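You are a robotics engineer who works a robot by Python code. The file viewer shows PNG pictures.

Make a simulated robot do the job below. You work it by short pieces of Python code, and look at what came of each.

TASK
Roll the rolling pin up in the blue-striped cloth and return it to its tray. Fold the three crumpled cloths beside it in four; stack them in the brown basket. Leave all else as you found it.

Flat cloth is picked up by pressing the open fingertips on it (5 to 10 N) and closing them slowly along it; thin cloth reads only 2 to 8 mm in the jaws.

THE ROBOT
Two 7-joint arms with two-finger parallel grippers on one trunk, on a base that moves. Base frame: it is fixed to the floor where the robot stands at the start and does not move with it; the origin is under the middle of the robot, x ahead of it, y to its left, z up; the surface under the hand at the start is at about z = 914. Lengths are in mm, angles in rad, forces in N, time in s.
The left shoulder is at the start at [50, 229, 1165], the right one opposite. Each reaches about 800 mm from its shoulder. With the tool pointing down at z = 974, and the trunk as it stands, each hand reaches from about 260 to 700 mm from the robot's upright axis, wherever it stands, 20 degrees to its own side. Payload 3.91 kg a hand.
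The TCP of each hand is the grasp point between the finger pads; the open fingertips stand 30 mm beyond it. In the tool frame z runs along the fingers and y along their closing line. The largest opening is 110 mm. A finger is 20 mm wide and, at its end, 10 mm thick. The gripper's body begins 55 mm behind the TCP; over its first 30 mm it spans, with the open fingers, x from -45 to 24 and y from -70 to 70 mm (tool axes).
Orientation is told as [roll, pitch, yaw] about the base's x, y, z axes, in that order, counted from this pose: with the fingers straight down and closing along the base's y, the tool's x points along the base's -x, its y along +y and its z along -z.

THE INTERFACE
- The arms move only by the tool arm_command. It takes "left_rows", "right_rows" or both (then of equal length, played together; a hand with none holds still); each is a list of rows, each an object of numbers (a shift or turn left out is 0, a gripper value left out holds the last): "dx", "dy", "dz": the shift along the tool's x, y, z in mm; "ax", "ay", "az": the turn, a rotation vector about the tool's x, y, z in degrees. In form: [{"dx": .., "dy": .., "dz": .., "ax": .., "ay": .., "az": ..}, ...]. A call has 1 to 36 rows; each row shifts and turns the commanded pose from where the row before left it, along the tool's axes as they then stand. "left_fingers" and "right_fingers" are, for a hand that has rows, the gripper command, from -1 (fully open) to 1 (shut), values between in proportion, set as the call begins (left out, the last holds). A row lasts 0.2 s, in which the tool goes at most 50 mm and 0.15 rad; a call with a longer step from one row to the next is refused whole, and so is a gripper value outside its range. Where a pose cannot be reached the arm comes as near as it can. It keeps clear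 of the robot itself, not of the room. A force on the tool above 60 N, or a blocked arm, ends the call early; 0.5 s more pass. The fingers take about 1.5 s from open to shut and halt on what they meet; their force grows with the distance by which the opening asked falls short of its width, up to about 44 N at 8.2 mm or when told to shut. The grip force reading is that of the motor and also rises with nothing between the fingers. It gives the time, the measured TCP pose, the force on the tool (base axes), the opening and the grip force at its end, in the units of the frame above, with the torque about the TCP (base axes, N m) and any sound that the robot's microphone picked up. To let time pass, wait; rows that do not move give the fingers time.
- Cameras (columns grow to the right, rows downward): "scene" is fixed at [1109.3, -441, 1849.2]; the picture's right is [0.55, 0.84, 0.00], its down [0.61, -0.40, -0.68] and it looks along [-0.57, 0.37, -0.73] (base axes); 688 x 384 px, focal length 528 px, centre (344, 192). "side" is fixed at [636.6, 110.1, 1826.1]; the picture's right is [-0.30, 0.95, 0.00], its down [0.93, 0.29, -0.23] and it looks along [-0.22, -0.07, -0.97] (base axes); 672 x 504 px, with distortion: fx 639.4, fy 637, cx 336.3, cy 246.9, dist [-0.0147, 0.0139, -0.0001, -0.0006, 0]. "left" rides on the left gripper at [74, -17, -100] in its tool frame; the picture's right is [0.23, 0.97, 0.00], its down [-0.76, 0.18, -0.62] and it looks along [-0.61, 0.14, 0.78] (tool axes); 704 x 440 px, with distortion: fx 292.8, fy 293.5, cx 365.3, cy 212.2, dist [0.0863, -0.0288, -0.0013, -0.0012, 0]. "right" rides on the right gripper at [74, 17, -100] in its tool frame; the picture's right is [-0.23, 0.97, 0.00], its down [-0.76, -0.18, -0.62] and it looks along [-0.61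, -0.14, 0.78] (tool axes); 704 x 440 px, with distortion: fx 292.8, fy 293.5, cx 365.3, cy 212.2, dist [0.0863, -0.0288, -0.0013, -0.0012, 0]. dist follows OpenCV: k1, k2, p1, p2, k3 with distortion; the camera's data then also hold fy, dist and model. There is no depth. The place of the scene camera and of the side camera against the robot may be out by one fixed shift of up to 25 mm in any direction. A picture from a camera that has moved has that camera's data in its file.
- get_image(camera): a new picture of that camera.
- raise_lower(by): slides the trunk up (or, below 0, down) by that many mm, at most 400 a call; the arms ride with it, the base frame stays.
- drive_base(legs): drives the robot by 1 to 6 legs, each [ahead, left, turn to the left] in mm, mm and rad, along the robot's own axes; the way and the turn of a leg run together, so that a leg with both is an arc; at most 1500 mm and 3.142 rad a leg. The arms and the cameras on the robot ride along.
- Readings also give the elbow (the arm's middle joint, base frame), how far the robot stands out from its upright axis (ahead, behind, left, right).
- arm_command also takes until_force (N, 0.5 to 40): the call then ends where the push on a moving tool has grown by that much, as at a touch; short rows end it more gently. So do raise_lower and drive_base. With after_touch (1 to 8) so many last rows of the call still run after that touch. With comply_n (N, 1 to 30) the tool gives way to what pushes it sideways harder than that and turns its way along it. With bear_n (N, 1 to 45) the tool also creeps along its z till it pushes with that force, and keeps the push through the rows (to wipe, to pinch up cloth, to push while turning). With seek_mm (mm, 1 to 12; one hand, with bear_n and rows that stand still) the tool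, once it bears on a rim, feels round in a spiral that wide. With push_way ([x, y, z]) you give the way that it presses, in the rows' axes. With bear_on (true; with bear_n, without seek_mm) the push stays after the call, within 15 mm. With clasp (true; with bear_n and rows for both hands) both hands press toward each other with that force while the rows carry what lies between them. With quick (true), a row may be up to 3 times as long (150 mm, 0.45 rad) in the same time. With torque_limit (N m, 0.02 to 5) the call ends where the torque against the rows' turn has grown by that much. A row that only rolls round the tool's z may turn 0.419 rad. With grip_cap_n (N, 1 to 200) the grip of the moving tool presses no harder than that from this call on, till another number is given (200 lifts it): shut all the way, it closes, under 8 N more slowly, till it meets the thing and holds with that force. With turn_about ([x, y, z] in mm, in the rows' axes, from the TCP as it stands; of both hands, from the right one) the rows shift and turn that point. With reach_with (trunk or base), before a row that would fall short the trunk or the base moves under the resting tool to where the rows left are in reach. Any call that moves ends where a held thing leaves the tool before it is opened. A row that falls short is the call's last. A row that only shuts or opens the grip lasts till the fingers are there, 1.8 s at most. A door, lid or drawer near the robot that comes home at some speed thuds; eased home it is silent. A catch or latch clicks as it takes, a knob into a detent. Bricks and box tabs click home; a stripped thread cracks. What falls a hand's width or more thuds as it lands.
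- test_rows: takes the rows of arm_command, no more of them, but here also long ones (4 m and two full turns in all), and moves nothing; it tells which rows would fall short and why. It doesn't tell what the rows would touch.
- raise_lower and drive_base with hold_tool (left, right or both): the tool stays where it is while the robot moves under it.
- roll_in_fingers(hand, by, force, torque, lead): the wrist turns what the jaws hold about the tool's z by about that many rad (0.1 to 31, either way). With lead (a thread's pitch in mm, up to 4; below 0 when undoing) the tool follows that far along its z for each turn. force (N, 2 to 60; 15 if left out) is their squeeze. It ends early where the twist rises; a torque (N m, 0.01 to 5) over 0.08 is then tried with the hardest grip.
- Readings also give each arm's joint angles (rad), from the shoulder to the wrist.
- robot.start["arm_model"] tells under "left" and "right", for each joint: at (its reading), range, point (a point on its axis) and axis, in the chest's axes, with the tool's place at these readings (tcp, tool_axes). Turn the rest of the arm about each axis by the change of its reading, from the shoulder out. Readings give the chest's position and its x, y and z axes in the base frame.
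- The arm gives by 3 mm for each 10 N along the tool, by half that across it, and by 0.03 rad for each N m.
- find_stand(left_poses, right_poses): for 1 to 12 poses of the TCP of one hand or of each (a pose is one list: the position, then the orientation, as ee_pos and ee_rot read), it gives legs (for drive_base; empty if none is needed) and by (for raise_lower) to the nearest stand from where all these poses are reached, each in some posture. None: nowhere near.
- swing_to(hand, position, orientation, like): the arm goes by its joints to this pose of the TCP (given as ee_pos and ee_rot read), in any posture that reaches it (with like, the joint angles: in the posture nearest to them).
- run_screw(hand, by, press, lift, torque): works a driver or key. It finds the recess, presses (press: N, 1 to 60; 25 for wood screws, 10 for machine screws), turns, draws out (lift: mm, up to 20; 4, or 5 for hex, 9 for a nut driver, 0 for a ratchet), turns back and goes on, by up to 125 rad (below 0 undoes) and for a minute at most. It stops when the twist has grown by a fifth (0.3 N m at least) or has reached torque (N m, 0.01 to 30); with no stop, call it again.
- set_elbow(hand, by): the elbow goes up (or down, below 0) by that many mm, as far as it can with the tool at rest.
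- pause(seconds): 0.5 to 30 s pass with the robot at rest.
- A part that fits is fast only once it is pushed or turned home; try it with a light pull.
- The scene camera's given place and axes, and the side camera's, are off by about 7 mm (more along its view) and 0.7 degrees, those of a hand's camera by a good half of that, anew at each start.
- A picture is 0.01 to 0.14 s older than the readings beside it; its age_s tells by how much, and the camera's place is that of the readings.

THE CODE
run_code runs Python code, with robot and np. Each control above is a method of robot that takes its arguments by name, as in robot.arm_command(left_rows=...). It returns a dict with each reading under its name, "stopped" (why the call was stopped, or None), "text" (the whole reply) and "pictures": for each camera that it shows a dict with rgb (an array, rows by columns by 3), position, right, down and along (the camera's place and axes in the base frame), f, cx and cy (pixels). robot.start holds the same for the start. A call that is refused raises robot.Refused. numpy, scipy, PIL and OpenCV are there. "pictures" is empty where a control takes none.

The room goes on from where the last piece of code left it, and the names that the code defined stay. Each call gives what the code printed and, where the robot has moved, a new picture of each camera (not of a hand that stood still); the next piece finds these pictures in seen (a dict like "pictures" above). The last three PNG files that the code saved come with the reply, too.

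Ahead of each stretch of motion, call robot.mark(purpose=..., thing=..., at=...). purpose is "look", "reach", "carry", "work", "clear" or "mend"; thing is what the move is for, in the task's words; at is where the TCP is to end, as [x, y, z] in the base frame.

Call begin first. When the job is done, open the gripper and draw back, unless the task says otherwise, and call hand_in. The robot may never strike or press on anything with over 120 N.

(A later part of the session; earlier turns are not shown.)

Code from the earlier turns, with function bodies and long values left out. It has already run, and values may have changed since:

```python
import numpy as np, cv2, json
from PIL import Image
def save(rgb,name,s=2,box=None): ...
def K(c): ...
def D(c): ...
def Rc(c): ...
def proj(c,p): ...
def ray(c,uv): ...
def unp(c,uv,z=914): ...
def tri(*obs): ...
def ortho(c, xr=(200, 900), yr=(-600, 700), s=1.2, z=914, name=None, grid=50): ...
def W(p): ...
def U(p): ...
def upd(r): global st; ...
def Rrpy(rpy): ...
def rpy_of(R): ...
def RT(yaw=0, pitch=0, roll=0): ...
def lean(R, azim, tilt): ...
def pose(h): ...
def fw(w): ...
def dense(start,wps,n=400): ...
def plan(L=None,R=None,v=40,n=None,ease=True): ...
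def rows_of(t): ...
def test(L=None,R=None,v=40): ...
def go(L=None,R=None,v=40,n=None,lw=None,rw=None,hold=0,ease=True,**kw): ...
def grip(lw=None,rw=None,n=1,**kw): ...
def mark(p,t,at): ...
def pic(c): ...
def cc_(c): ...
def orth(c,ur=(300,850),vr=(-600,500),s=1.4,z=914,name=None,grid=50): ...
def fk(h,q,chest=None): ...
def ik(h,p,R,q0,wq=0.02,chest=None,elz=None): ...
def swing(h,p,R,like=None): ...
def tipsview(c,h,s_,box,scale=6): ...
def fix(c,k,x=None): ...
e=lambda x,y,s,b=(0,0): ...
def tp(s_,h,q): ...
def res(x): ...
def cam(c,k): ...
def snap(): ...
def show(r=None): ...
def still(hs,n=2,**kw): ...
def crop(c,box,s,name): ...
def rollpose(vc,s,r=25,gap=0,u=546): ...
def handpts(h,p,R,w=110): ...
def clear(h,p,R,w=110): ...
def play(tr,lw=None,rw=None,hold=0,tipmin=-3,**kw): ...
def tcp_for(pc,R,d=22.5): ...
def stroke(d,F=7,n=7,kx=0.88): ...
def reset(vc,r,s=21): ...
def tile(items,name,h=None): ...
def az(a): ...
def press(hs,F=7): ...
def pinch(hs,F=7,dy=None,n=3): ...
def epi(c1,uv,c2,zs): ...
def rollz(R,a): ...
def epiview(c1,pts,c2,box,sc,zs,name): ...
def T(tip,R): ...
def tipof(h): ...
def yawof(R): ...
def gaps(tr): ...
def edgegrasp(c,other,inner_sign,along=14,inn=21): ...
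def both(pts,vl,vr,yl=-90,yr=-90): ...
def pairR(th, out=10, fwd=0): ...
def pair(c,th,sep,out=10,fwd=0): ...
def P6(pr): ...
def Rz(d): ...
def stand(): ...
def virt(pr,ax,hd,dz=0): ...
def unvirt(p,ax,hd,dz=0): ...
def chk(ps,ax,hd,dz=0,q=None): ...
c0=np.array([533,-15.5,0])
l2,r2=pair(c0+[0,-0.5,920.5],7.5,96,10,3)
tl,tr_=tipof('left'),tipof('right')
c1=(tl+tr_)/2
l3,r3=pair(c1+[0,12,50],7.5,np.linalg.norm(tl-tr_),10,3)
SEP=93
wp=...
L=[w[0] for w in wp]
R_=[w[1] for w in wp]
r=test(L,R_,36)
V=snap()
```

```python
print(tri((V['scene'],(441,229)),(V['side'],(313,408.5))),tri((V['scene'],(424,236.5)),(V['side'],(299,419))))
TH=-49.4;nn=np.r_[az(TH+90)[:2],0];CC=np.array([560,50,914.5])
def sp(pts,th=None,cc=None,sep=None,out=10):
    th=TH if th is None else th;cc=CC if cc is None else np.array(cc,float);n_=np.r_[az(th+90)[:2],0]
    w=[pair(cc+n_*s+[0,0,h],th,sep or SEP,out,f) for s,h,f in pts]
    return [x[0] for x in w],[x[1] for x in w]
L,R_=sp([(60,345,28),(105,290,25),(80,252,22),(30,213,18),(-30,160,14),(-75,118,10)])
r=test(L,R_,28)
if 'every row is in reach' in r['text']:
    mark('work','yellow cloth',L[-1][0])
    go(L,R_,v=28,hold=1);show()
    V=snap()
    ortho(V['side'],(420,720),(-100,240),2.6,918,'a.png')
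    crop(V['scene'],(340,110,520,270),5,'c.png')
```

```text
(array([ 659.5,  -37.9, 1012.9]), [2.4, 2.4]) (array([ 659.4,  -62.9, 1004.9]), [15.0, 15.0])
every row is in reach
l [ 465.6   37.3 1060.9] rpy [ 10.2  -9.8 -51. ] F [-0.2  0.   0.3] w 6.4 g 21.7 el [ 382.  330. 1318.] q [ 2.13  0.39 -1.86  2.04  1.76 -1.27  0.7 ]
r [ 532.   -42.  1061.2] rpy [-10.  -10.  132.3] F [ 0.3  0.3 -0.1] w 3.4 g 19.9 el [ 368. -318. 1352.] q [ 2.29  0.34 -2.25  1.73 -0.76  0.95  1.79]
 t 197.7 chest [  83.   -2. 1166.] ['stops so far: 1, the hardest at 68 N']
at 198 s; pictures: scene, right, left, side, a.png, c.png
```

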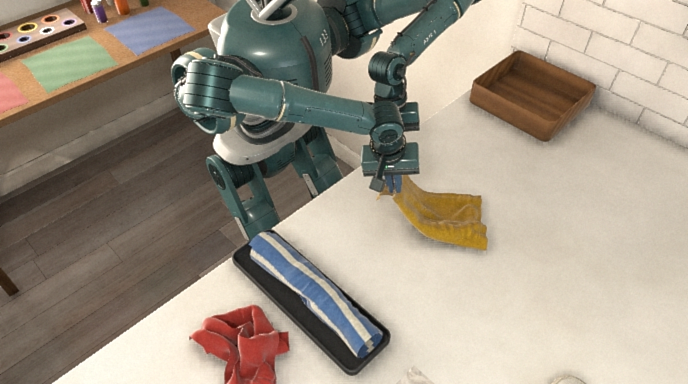

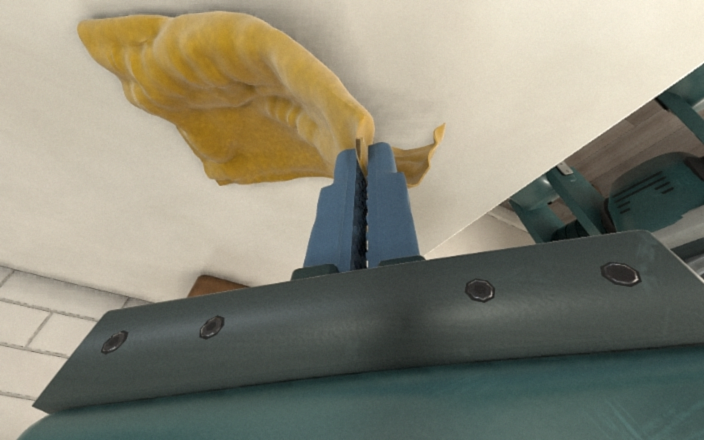

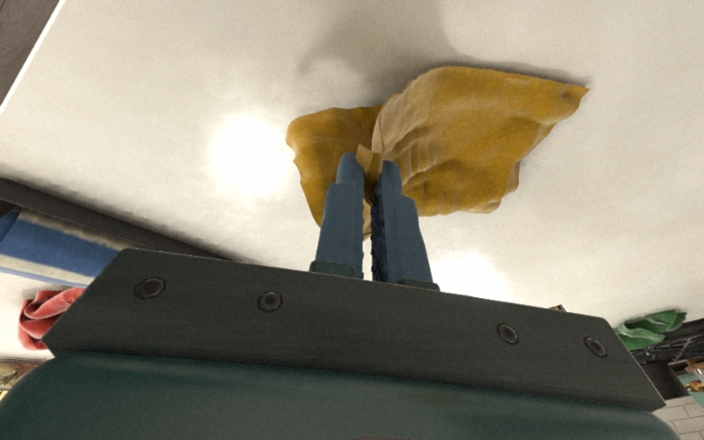

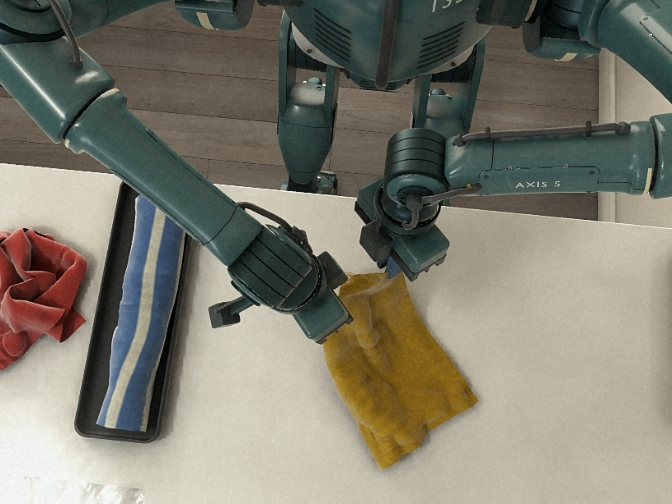

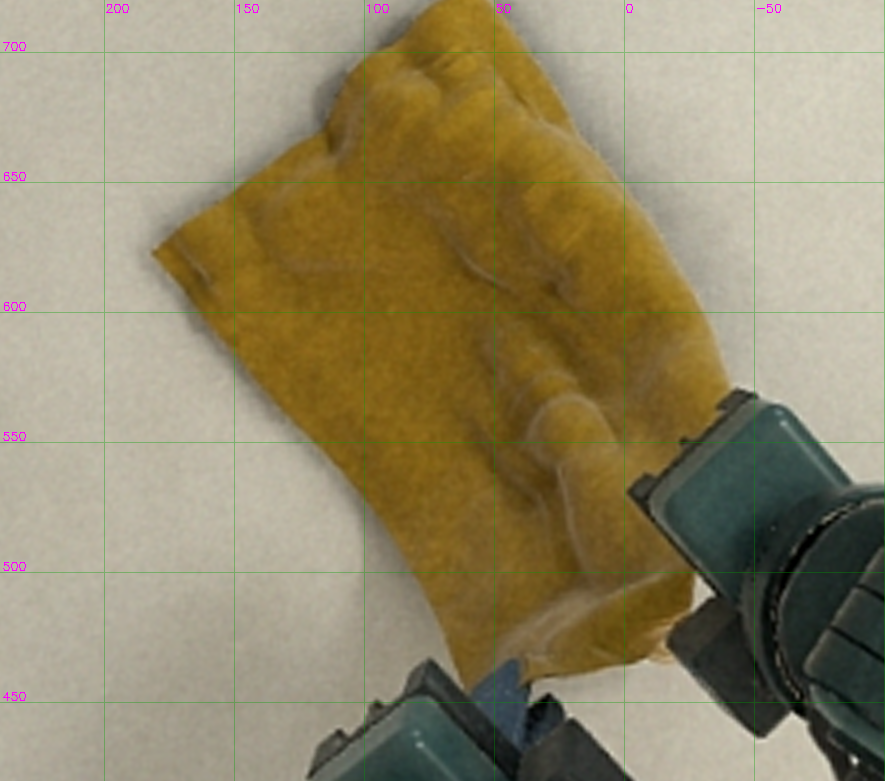

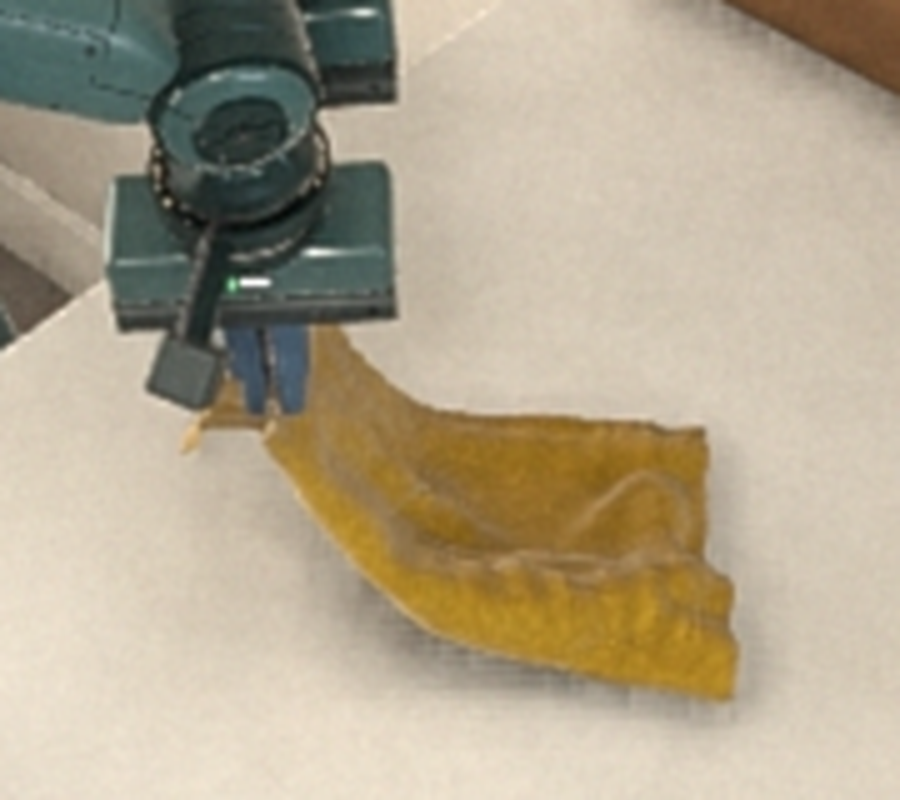

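```python
V=snap()
crop(V['left'],(270,40,610,250),3.6,'a.png')
crop(V['right'],(60,0,460,210),3.2,'b.png')
g_=V['side']['rgb'][260:480,310:490].astype(float)
g_=np.clip((g_[...,0]-90)*3.2,0,255).astype(np.uint8)
Image.fromarray(cv2.GaussianBlur(cv2.resize(g_,None,fx=4.5,fy=4.5,interpolation=cv2.INTER_CUBIC),(0,0),2)).save('c.png')
```

```text
at 198 s; pictures: a.png, b.png, c.png
```

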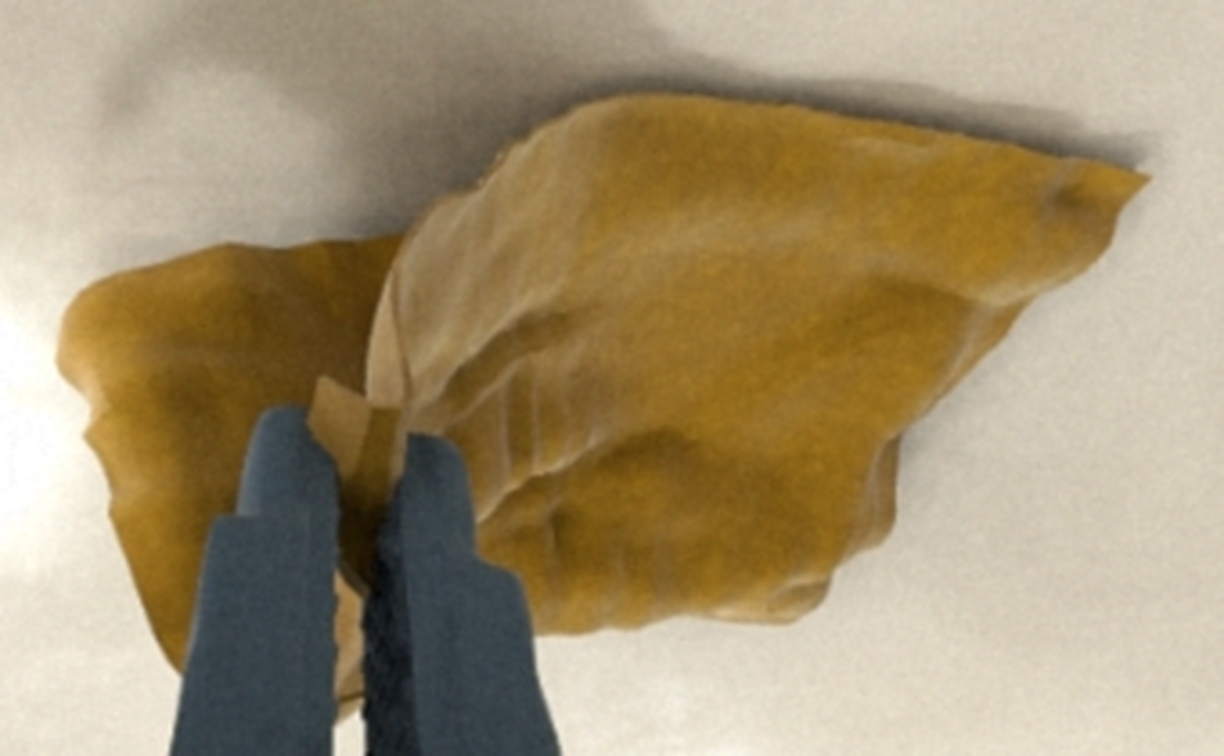

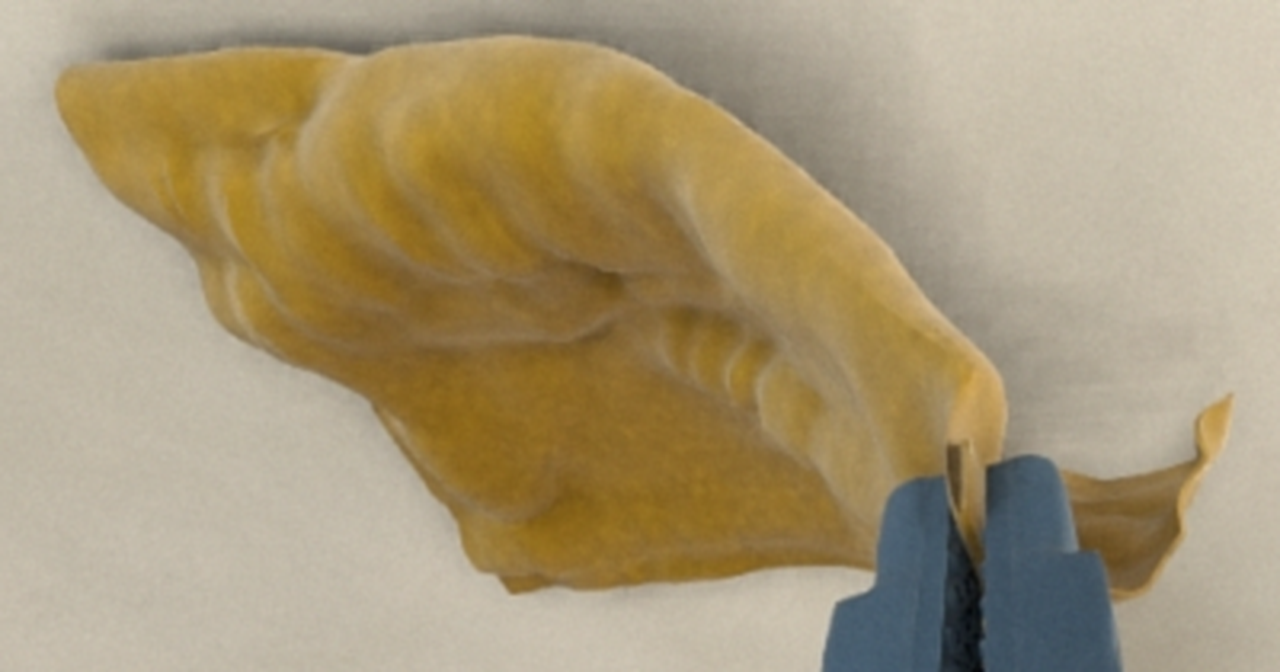

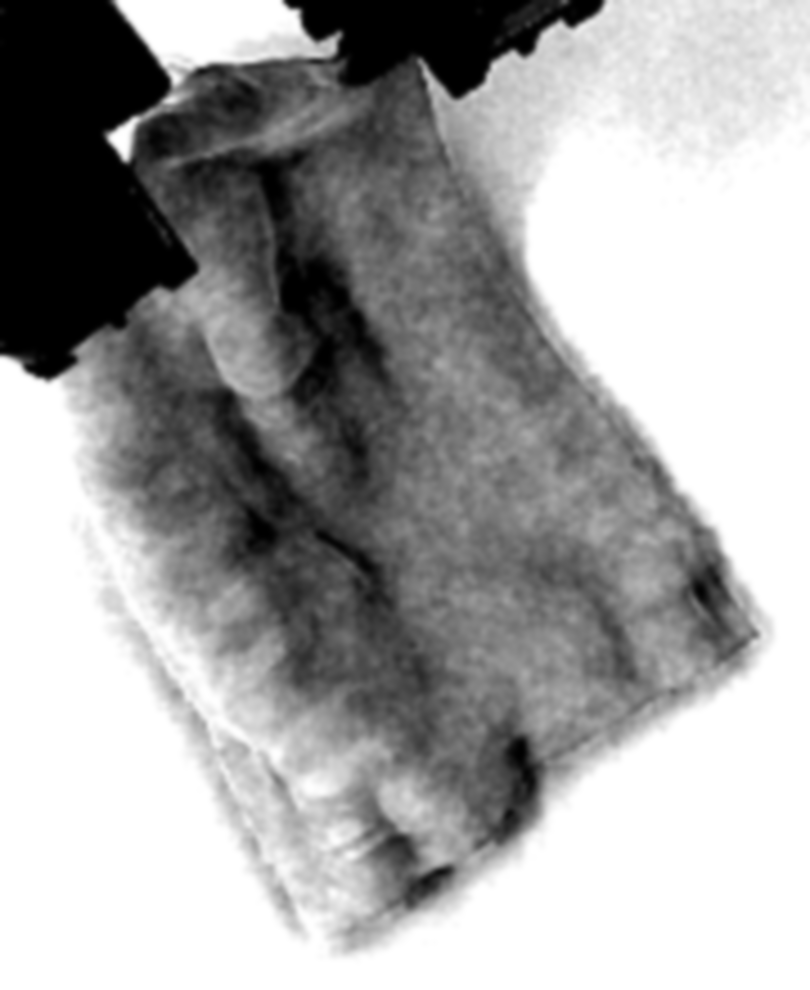

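```python
print(tri((V['right'],(445,124)),(V['scene'],(377,200))))
L,R_=sp([(-66,80,8),(-40,28,4)])
mark('mend','yellow cloth',L[-1][0])
go(L,R_,v=22,hold=1);show()
V=snap()
tile([(V['left'],(180,0,560,280),1.7),(V['right'],(200,0,580,280),1.7)],'b.png')
crop(V['scene'],(340,130,520,270),5,'c.png')
```

```text
(array([474.5, -23.7, 940.7]), [0.4, 0.4])
l [494.2  61.4 971.8] rpy [  4.4 -10.1 -50.2] F [-0.1  0.   0.3] w 6.4 g 22.2 el [ 399.  354. 1261.] q [ 1.94  0.47 -2.    2.    1.6  -1.1   0.62]
r [562.7 -16.3 972.4] rpy [ -4.3  -9.8 131.5] F [ 0.3  0.  -0.2] w 3.4 g 20.0 el [ 416. -270. 1291.] q [ 2.03  0.18 -2.26  1.5  -0.84  0.96  1.78]
 t 200.2 chest [  83.   -2. 1167.] ['stops so far: 1, the hardest at 68 N']
at 200 s; pictures: scene, right, left, side, b.png, c.png
```

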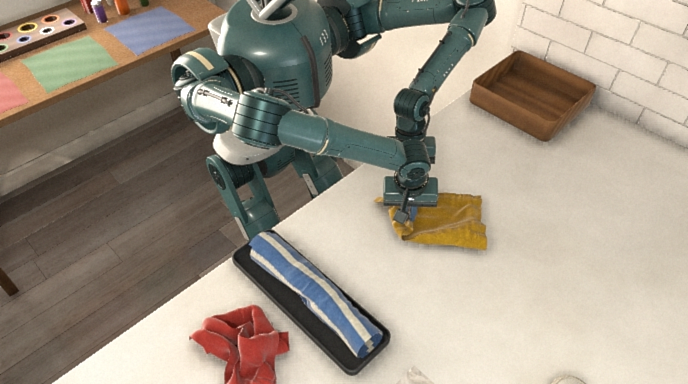

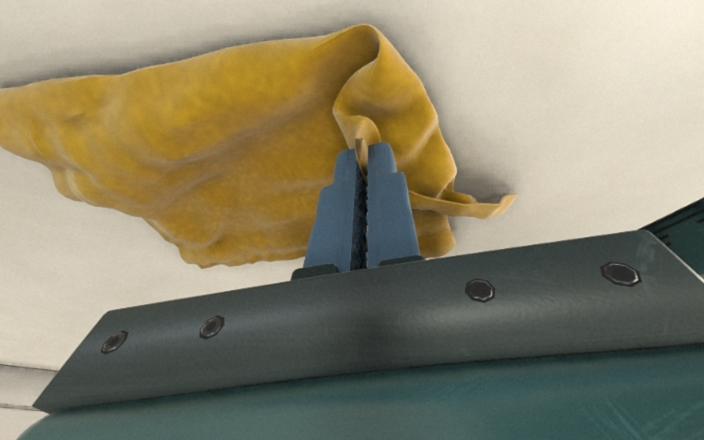

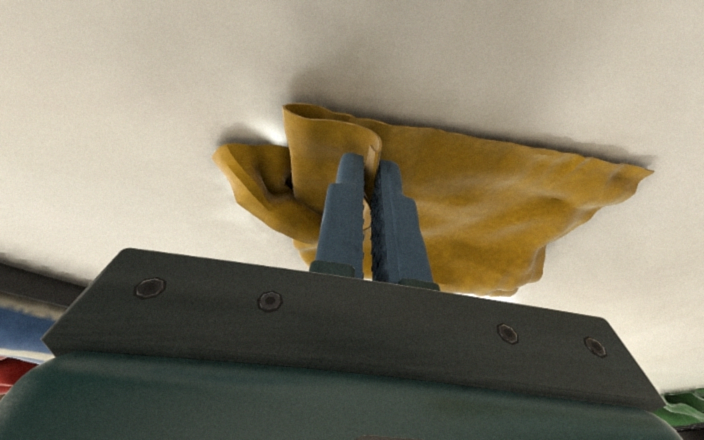

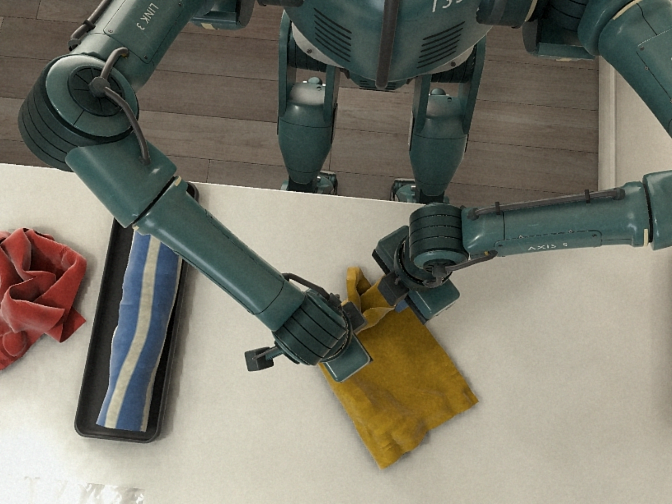

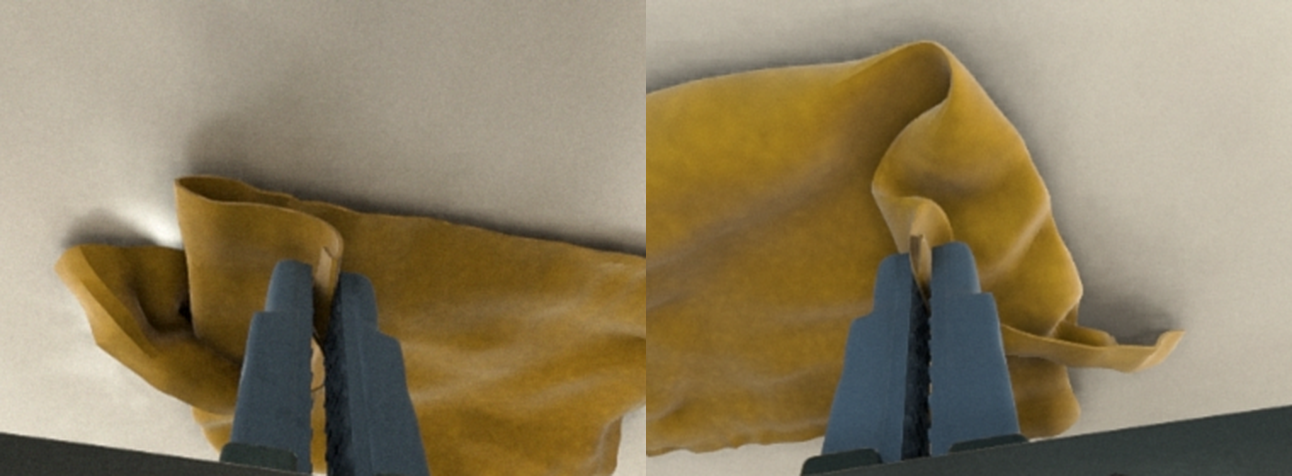

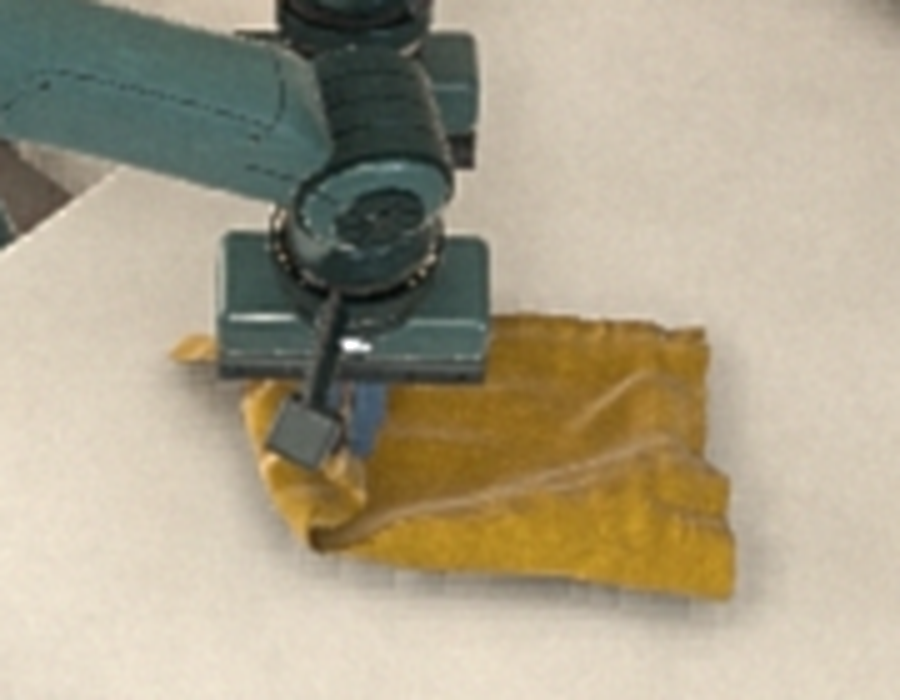

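```python
pr,Rr=pose('right');pl,Rl=pose('left')
tgt=T((490,-40,985),RT(-170))
mark('mend','yellow cloth',tgt[0])
grip(rw=34)
go(L=[(pl+[2,3,3],Rl),T((520,110,950),lean(RT(-58),-58,10)),T((530,150,950),lean(RT(-70),-70,10))],
   R=[(pr-Rr[:,2]*35,Rr),T((530,-40,995),RT(-200)),tgt],v=32)
show()
V=snap()
crop(V['right'],(200,0,560,280),3,'a.png')
ortho(V['side'],(400,740),(-120,240),2.6,918,'b.png')
crop(V['scene'],(340,130,520,270),5,'c.png')
```

```text
l [528.5 155.2 979.3] rpy [ -0.2 -10.  -69.9] F [-0.3  0.2  0.3] w 2.3 g 22.9 el [ 356.  430. 1238.] q [ 1.91  0.76 -2.    1.89  1.78 -1.15 -0.18]
r [ 490.3  -39.9 1015. ] rpy [  -0.1   -0.2 -170.1] F [ 0.2 -0.1 -0.1] w 34.5 g 0.0 el [ 394. -299. 1324.] q [ 2.15  0.28 -2.12  1.82 -1.07  1.13  1.1 ]
 t 204.2 chest [  83.   -2. 1166.] ['stops so far: 1, the hardest at 68 N']
at 204 s; pictures: scene, right, left, side, a.png, b.png, c.png
```

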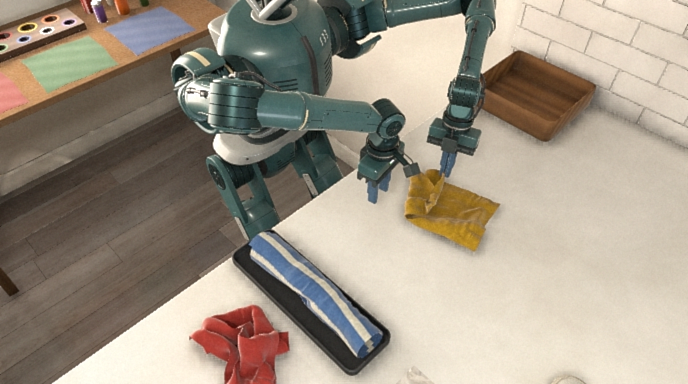

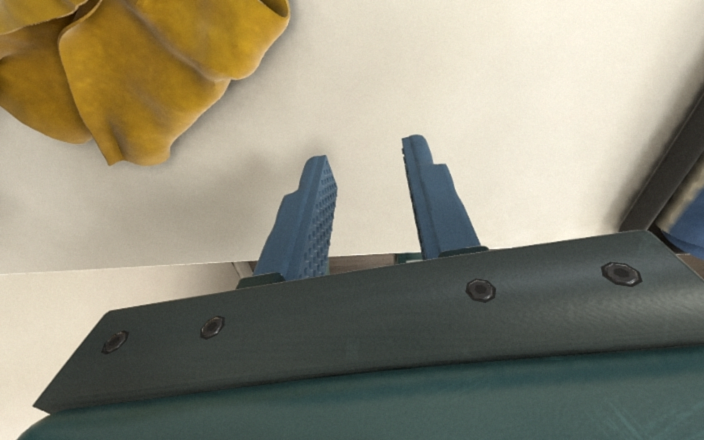

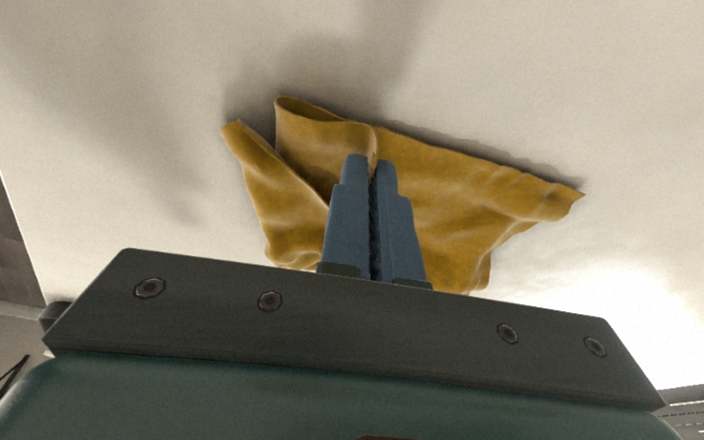

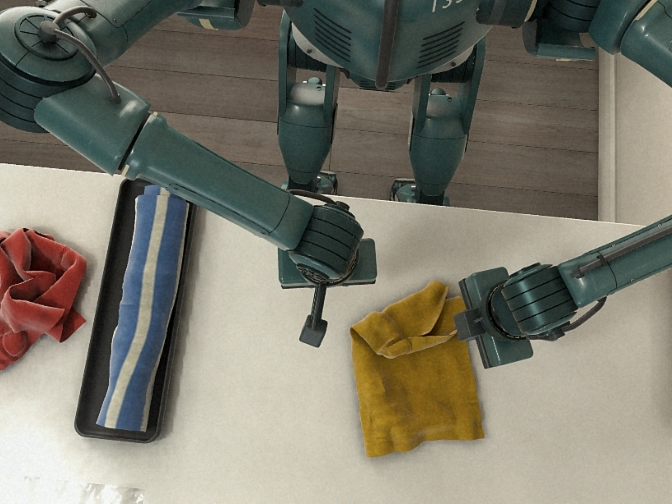

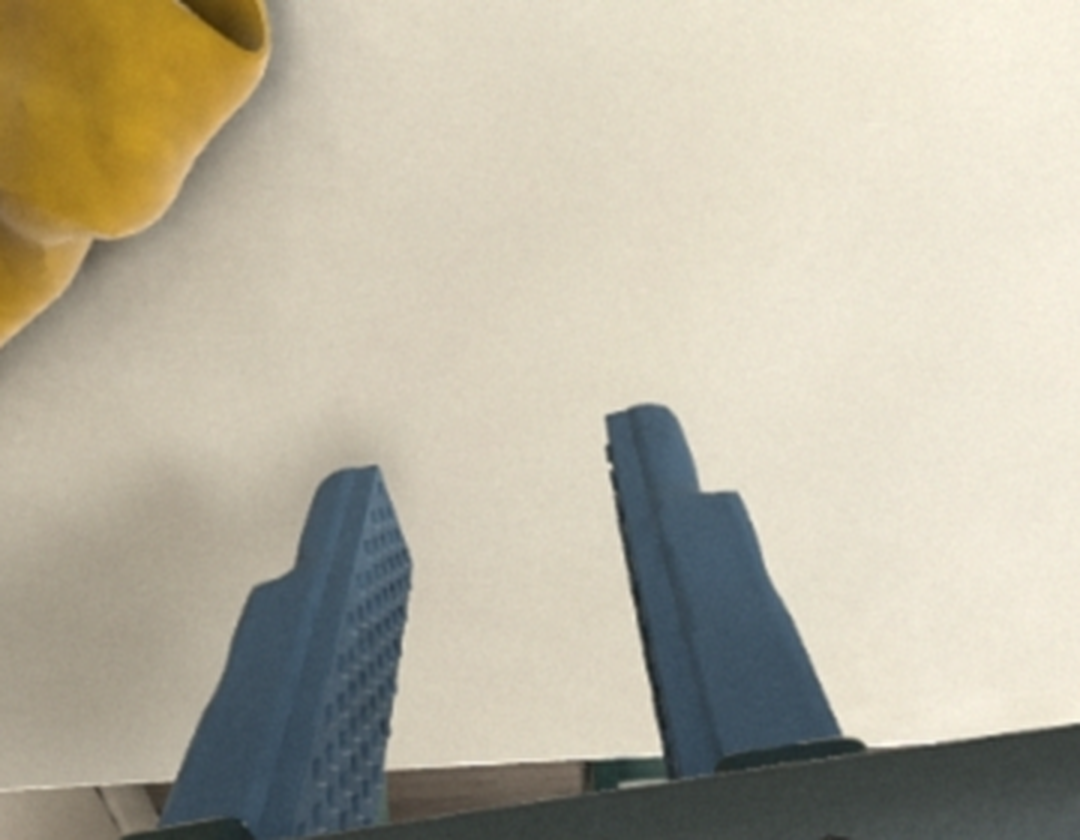

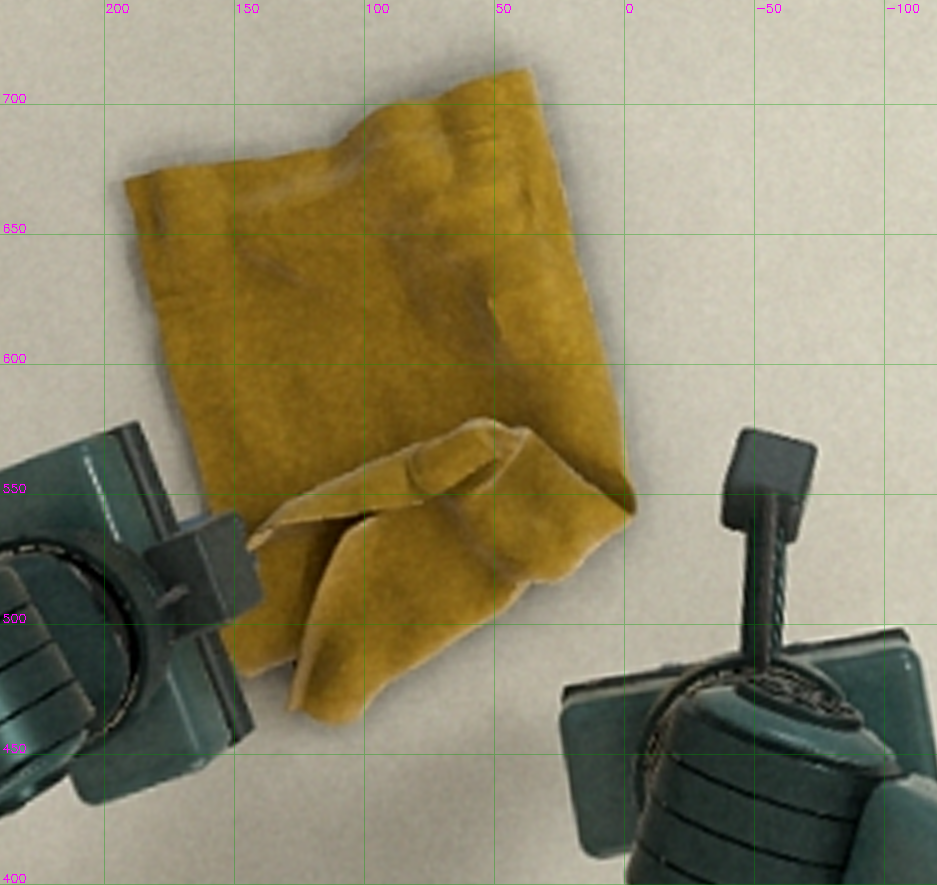

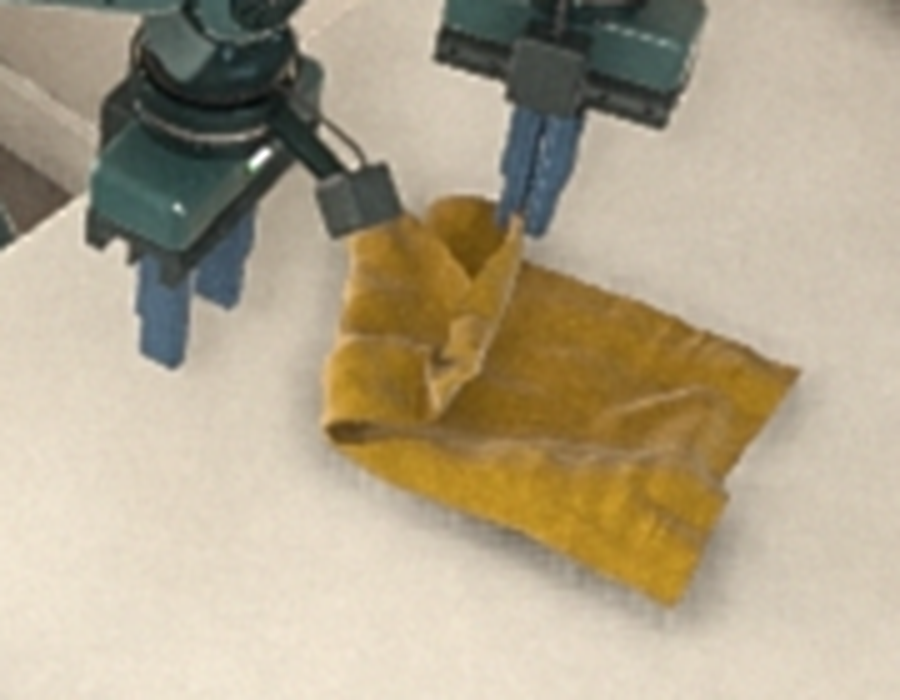

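```python
V=snap()
crop(V['right'],(0,20,240,200),5,'a.png')
crop(V['left'],(190,70,410,290),4.4,'b.png')
crop(V['side'],(340,260,500,380),6.5,'c.png')
print(tri((V['right'],(108,165)),(V['left'],(221,128))))
print(tri((V['right'],(108,165)),(V['side'],(448,287))))
```

```text
(array([465.3, 126.4, 938.2]), [3.4, 3.4])
(array([471.9, 124.4, 940.3]), [1.8, 1.8])
at 204 s; pictures: a.png, b.png, c.png
```

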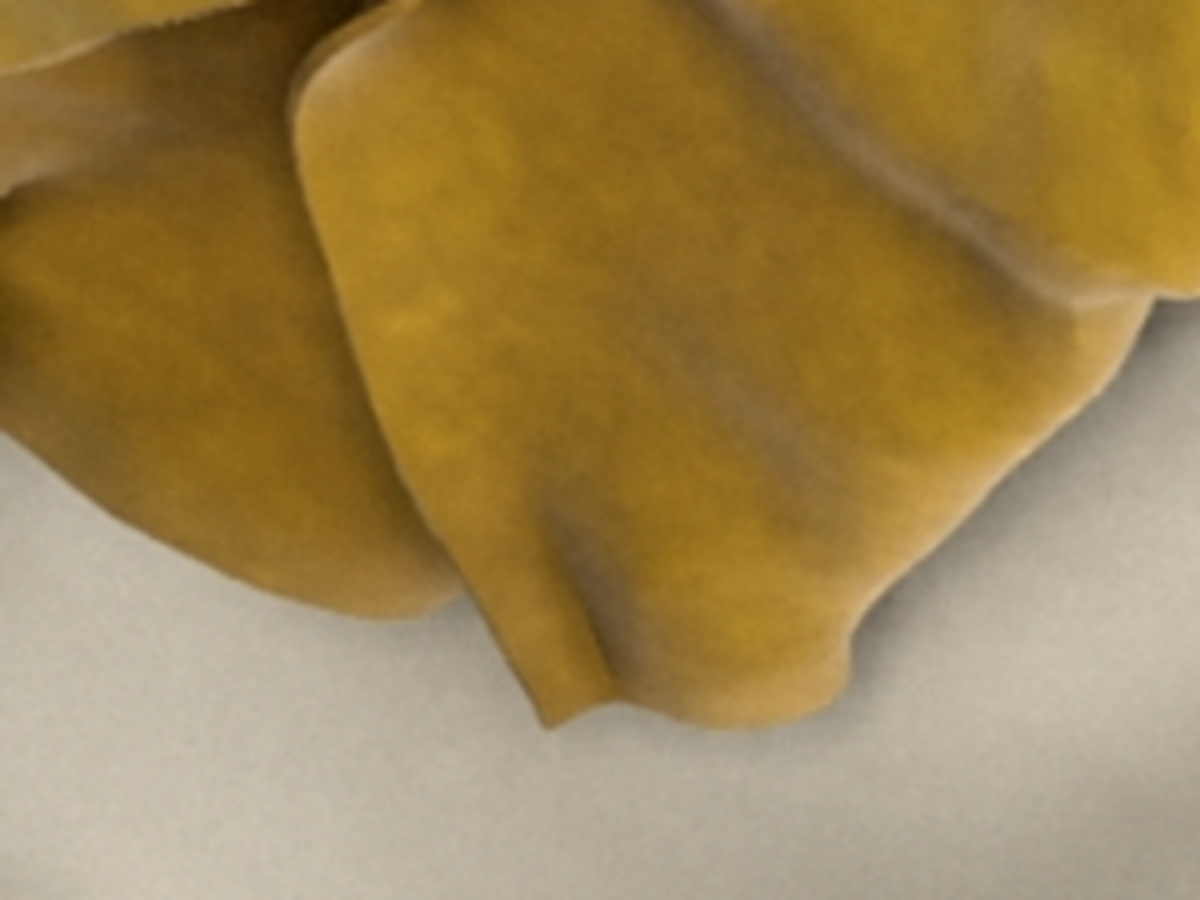

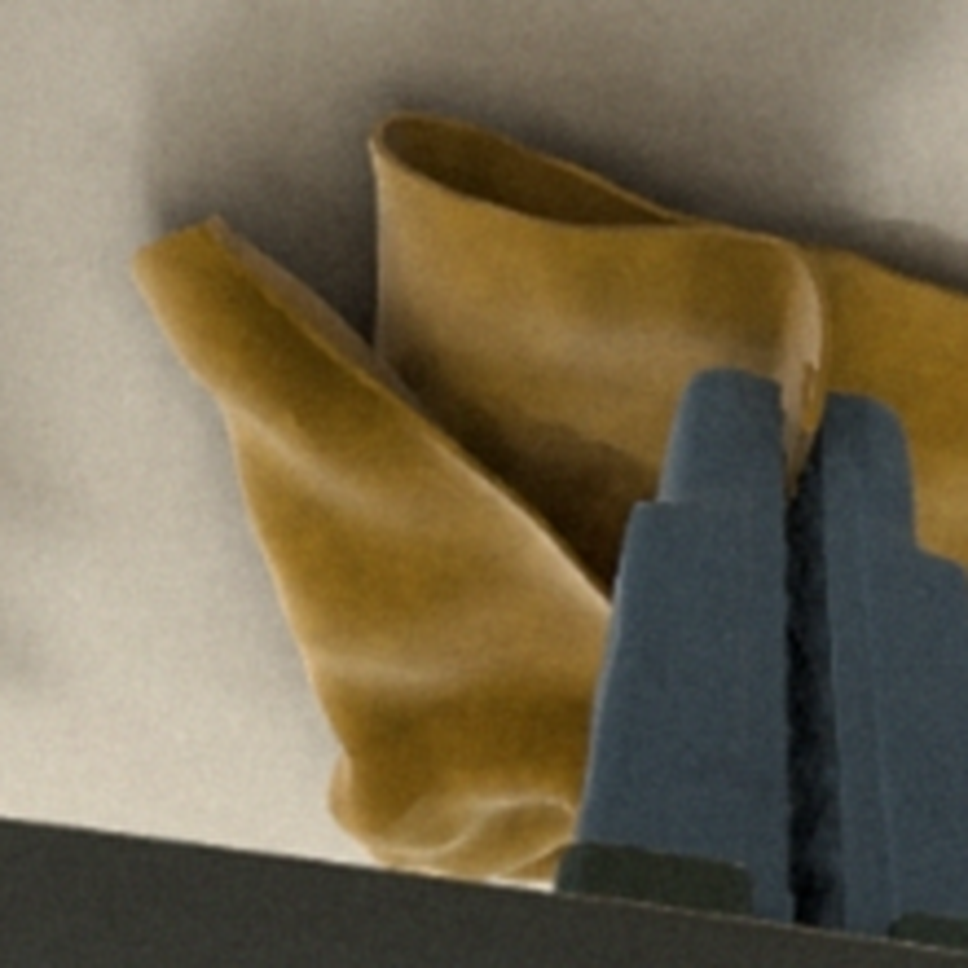

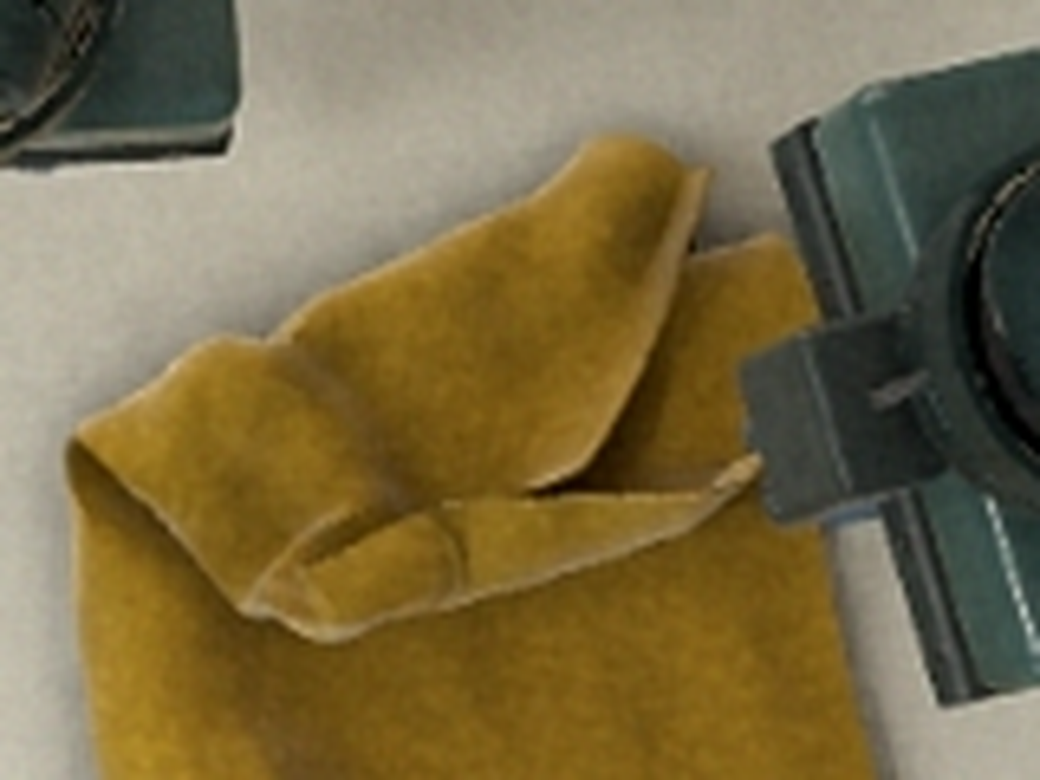

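```python
tgt=T((462,50,990),RT(-70))
mark('mend','yellow cloth',tgt[0])
go(L=[T((560,152,985),lean(RT(-80),-80,8)),T((605,150,995),lean(RT(-95),-95,5)),T((645,135,975),RT(-110))],
   R=[T((480,-20,990),RT(-140)),T((470,15,992),RT(-105)),tgt],v=40)
show()
V=snap()
ortho(V['side'],(400,740),(-120,240),2.6,918,'b.png')
crop(V['scene'],(340,130,520,270),5,'c.png')
```

```text
l [ 645.4  134.4 1004.6] rpy [   0.    -0.1 -110.4] F [-0.2 -0.1  0.2] w 2.3 g 23.3 el [ 418.  328. 1230.] q [ 1.81  0.38 -1.9   1.22  1.87 -1.43 -1.16]
r [ 462.1   50.  1020.5] rpy [ -0.1  -0.2 -69.9] F [-0.  -0.2 -0.3] w 34.5 g 0.1 el [ 424. -240. 1279.] q [ 1.96  0.1  -1.84  1.7  -1.2   1.32 -0.42]
 t 208.1 chest [  83.   -2. 1166.] ['stops so far: 1, the hardest at 68 N']
at 208 s; pictures: scene, right, left, side, b.png, c.png
```

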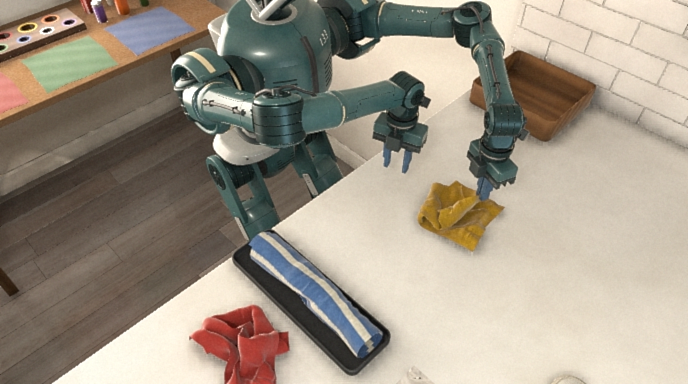

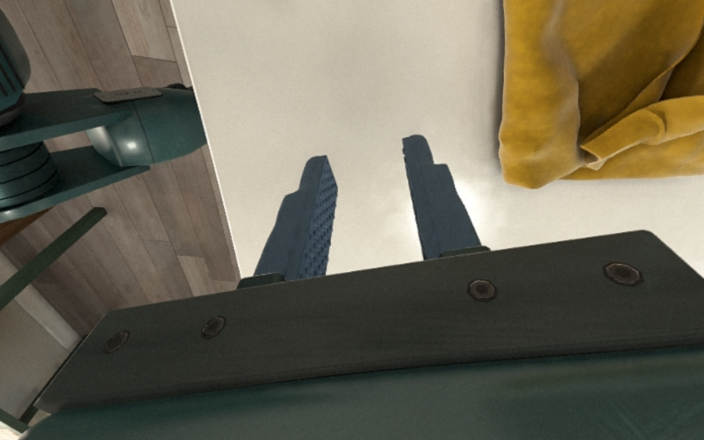

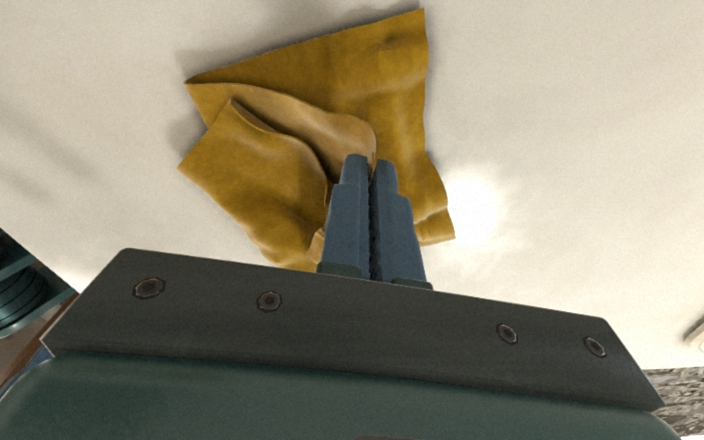

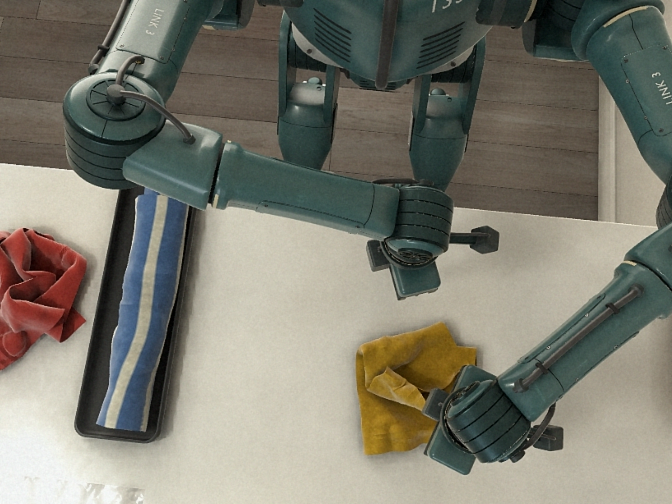

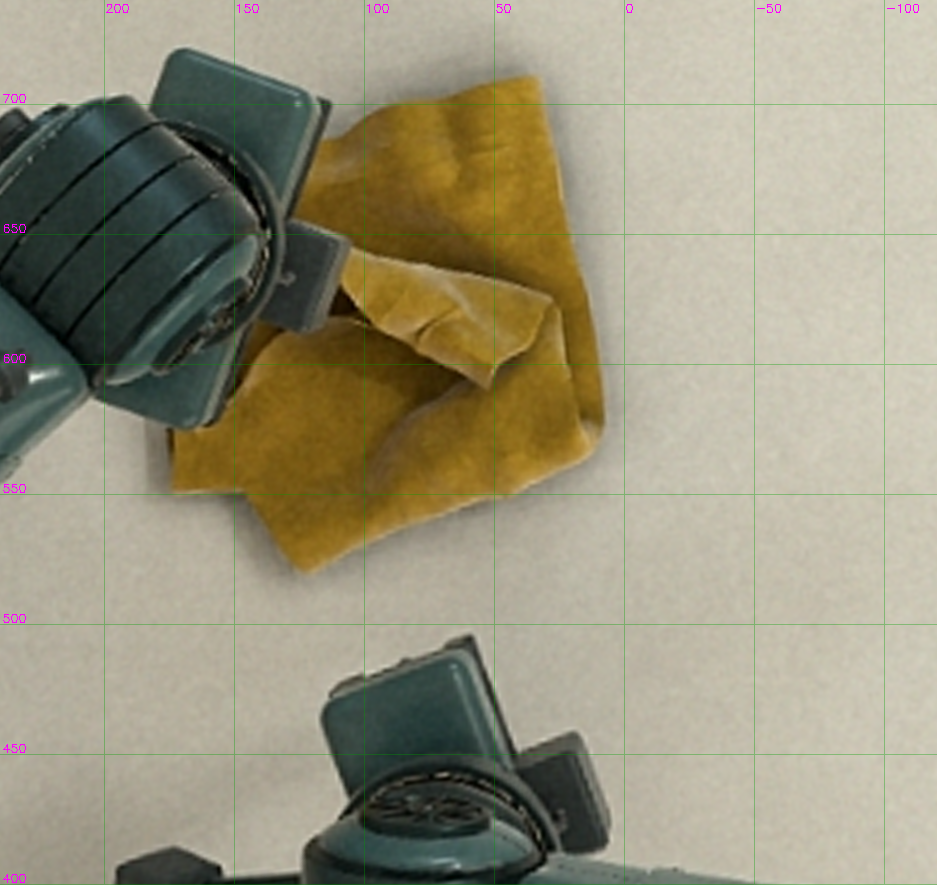

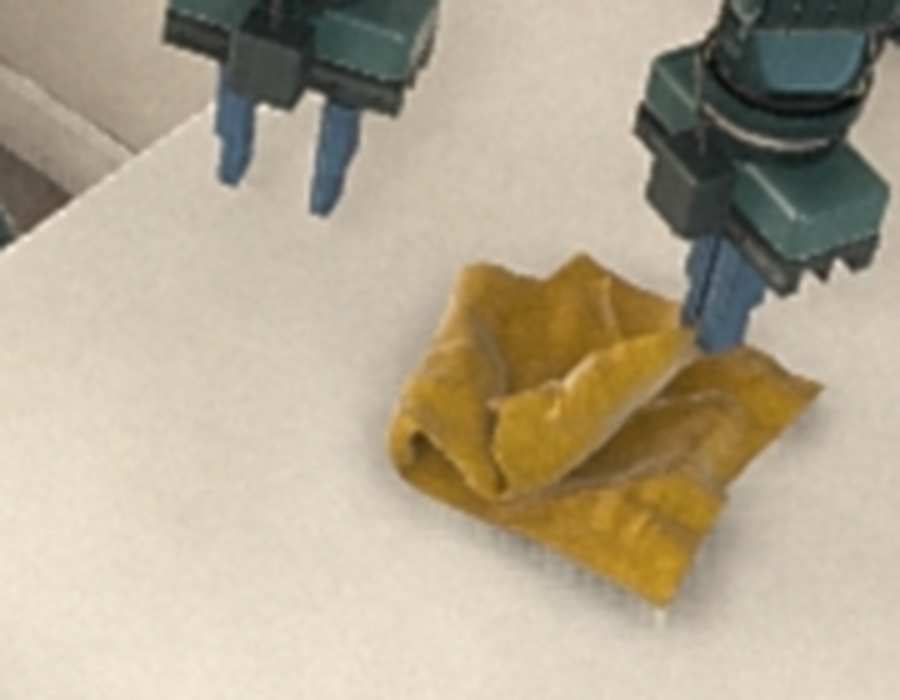

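```python
L=[T((575,135,1030),RT(-85)),T((490,85,1020),RT(-55)),T((458,-5,980),RT(-38)),T((455,-70,942),RT(-35)),T((455,-92,923),RT(-35))]
R_=[T((470,-100,1010),RT(-85)),T((475,-210,1020),RT(-100)),T((480,-270,1030),RT(-110)),T((482,-295,1032),RT(-118)),T((485,-300,1033),RT(-120))]
r=test(L,R_,36)
mark('mend','yellow cloth',L[-1][0])
go(L,R_,v=36);show()
V=snap()
crop(V['left'],(200,0,704,280),2.2,'a.png')
ortho(V['side'],(400,740),(-150,240),2.6,918,'b.png')
crop(V['scene'],(320,130,520,290),5,'c.png')
```

```text
every row is in reach
l [456.3 -92.6 952.6] rpy [  0.2   0.1 -34.7] F [0.  0.1 0.3] w 2.3 g 22.8 el [ 422.  179. 1265.] q [ 1.92 -0.1  -2.    1.58  1.96 -1.13  0.91]
r [ 483.5 -300.1 1062. ] rpy [  -0.2    0.4 -120.3] F [-0.1 -0.1 -0.2] w 34.5 g 0.0 el [ 260. -502. 1251.] q [ 2.24  1.13 -2.09  1.99 -1.28  1.55 -0.25]
 t 212.1 chest [  83.   -2. 1167.] ['stops so far: 1, the hardest at 68 N']
at 212 s; pictures: scene, right, left, side, a.png, b.png, c.png
```

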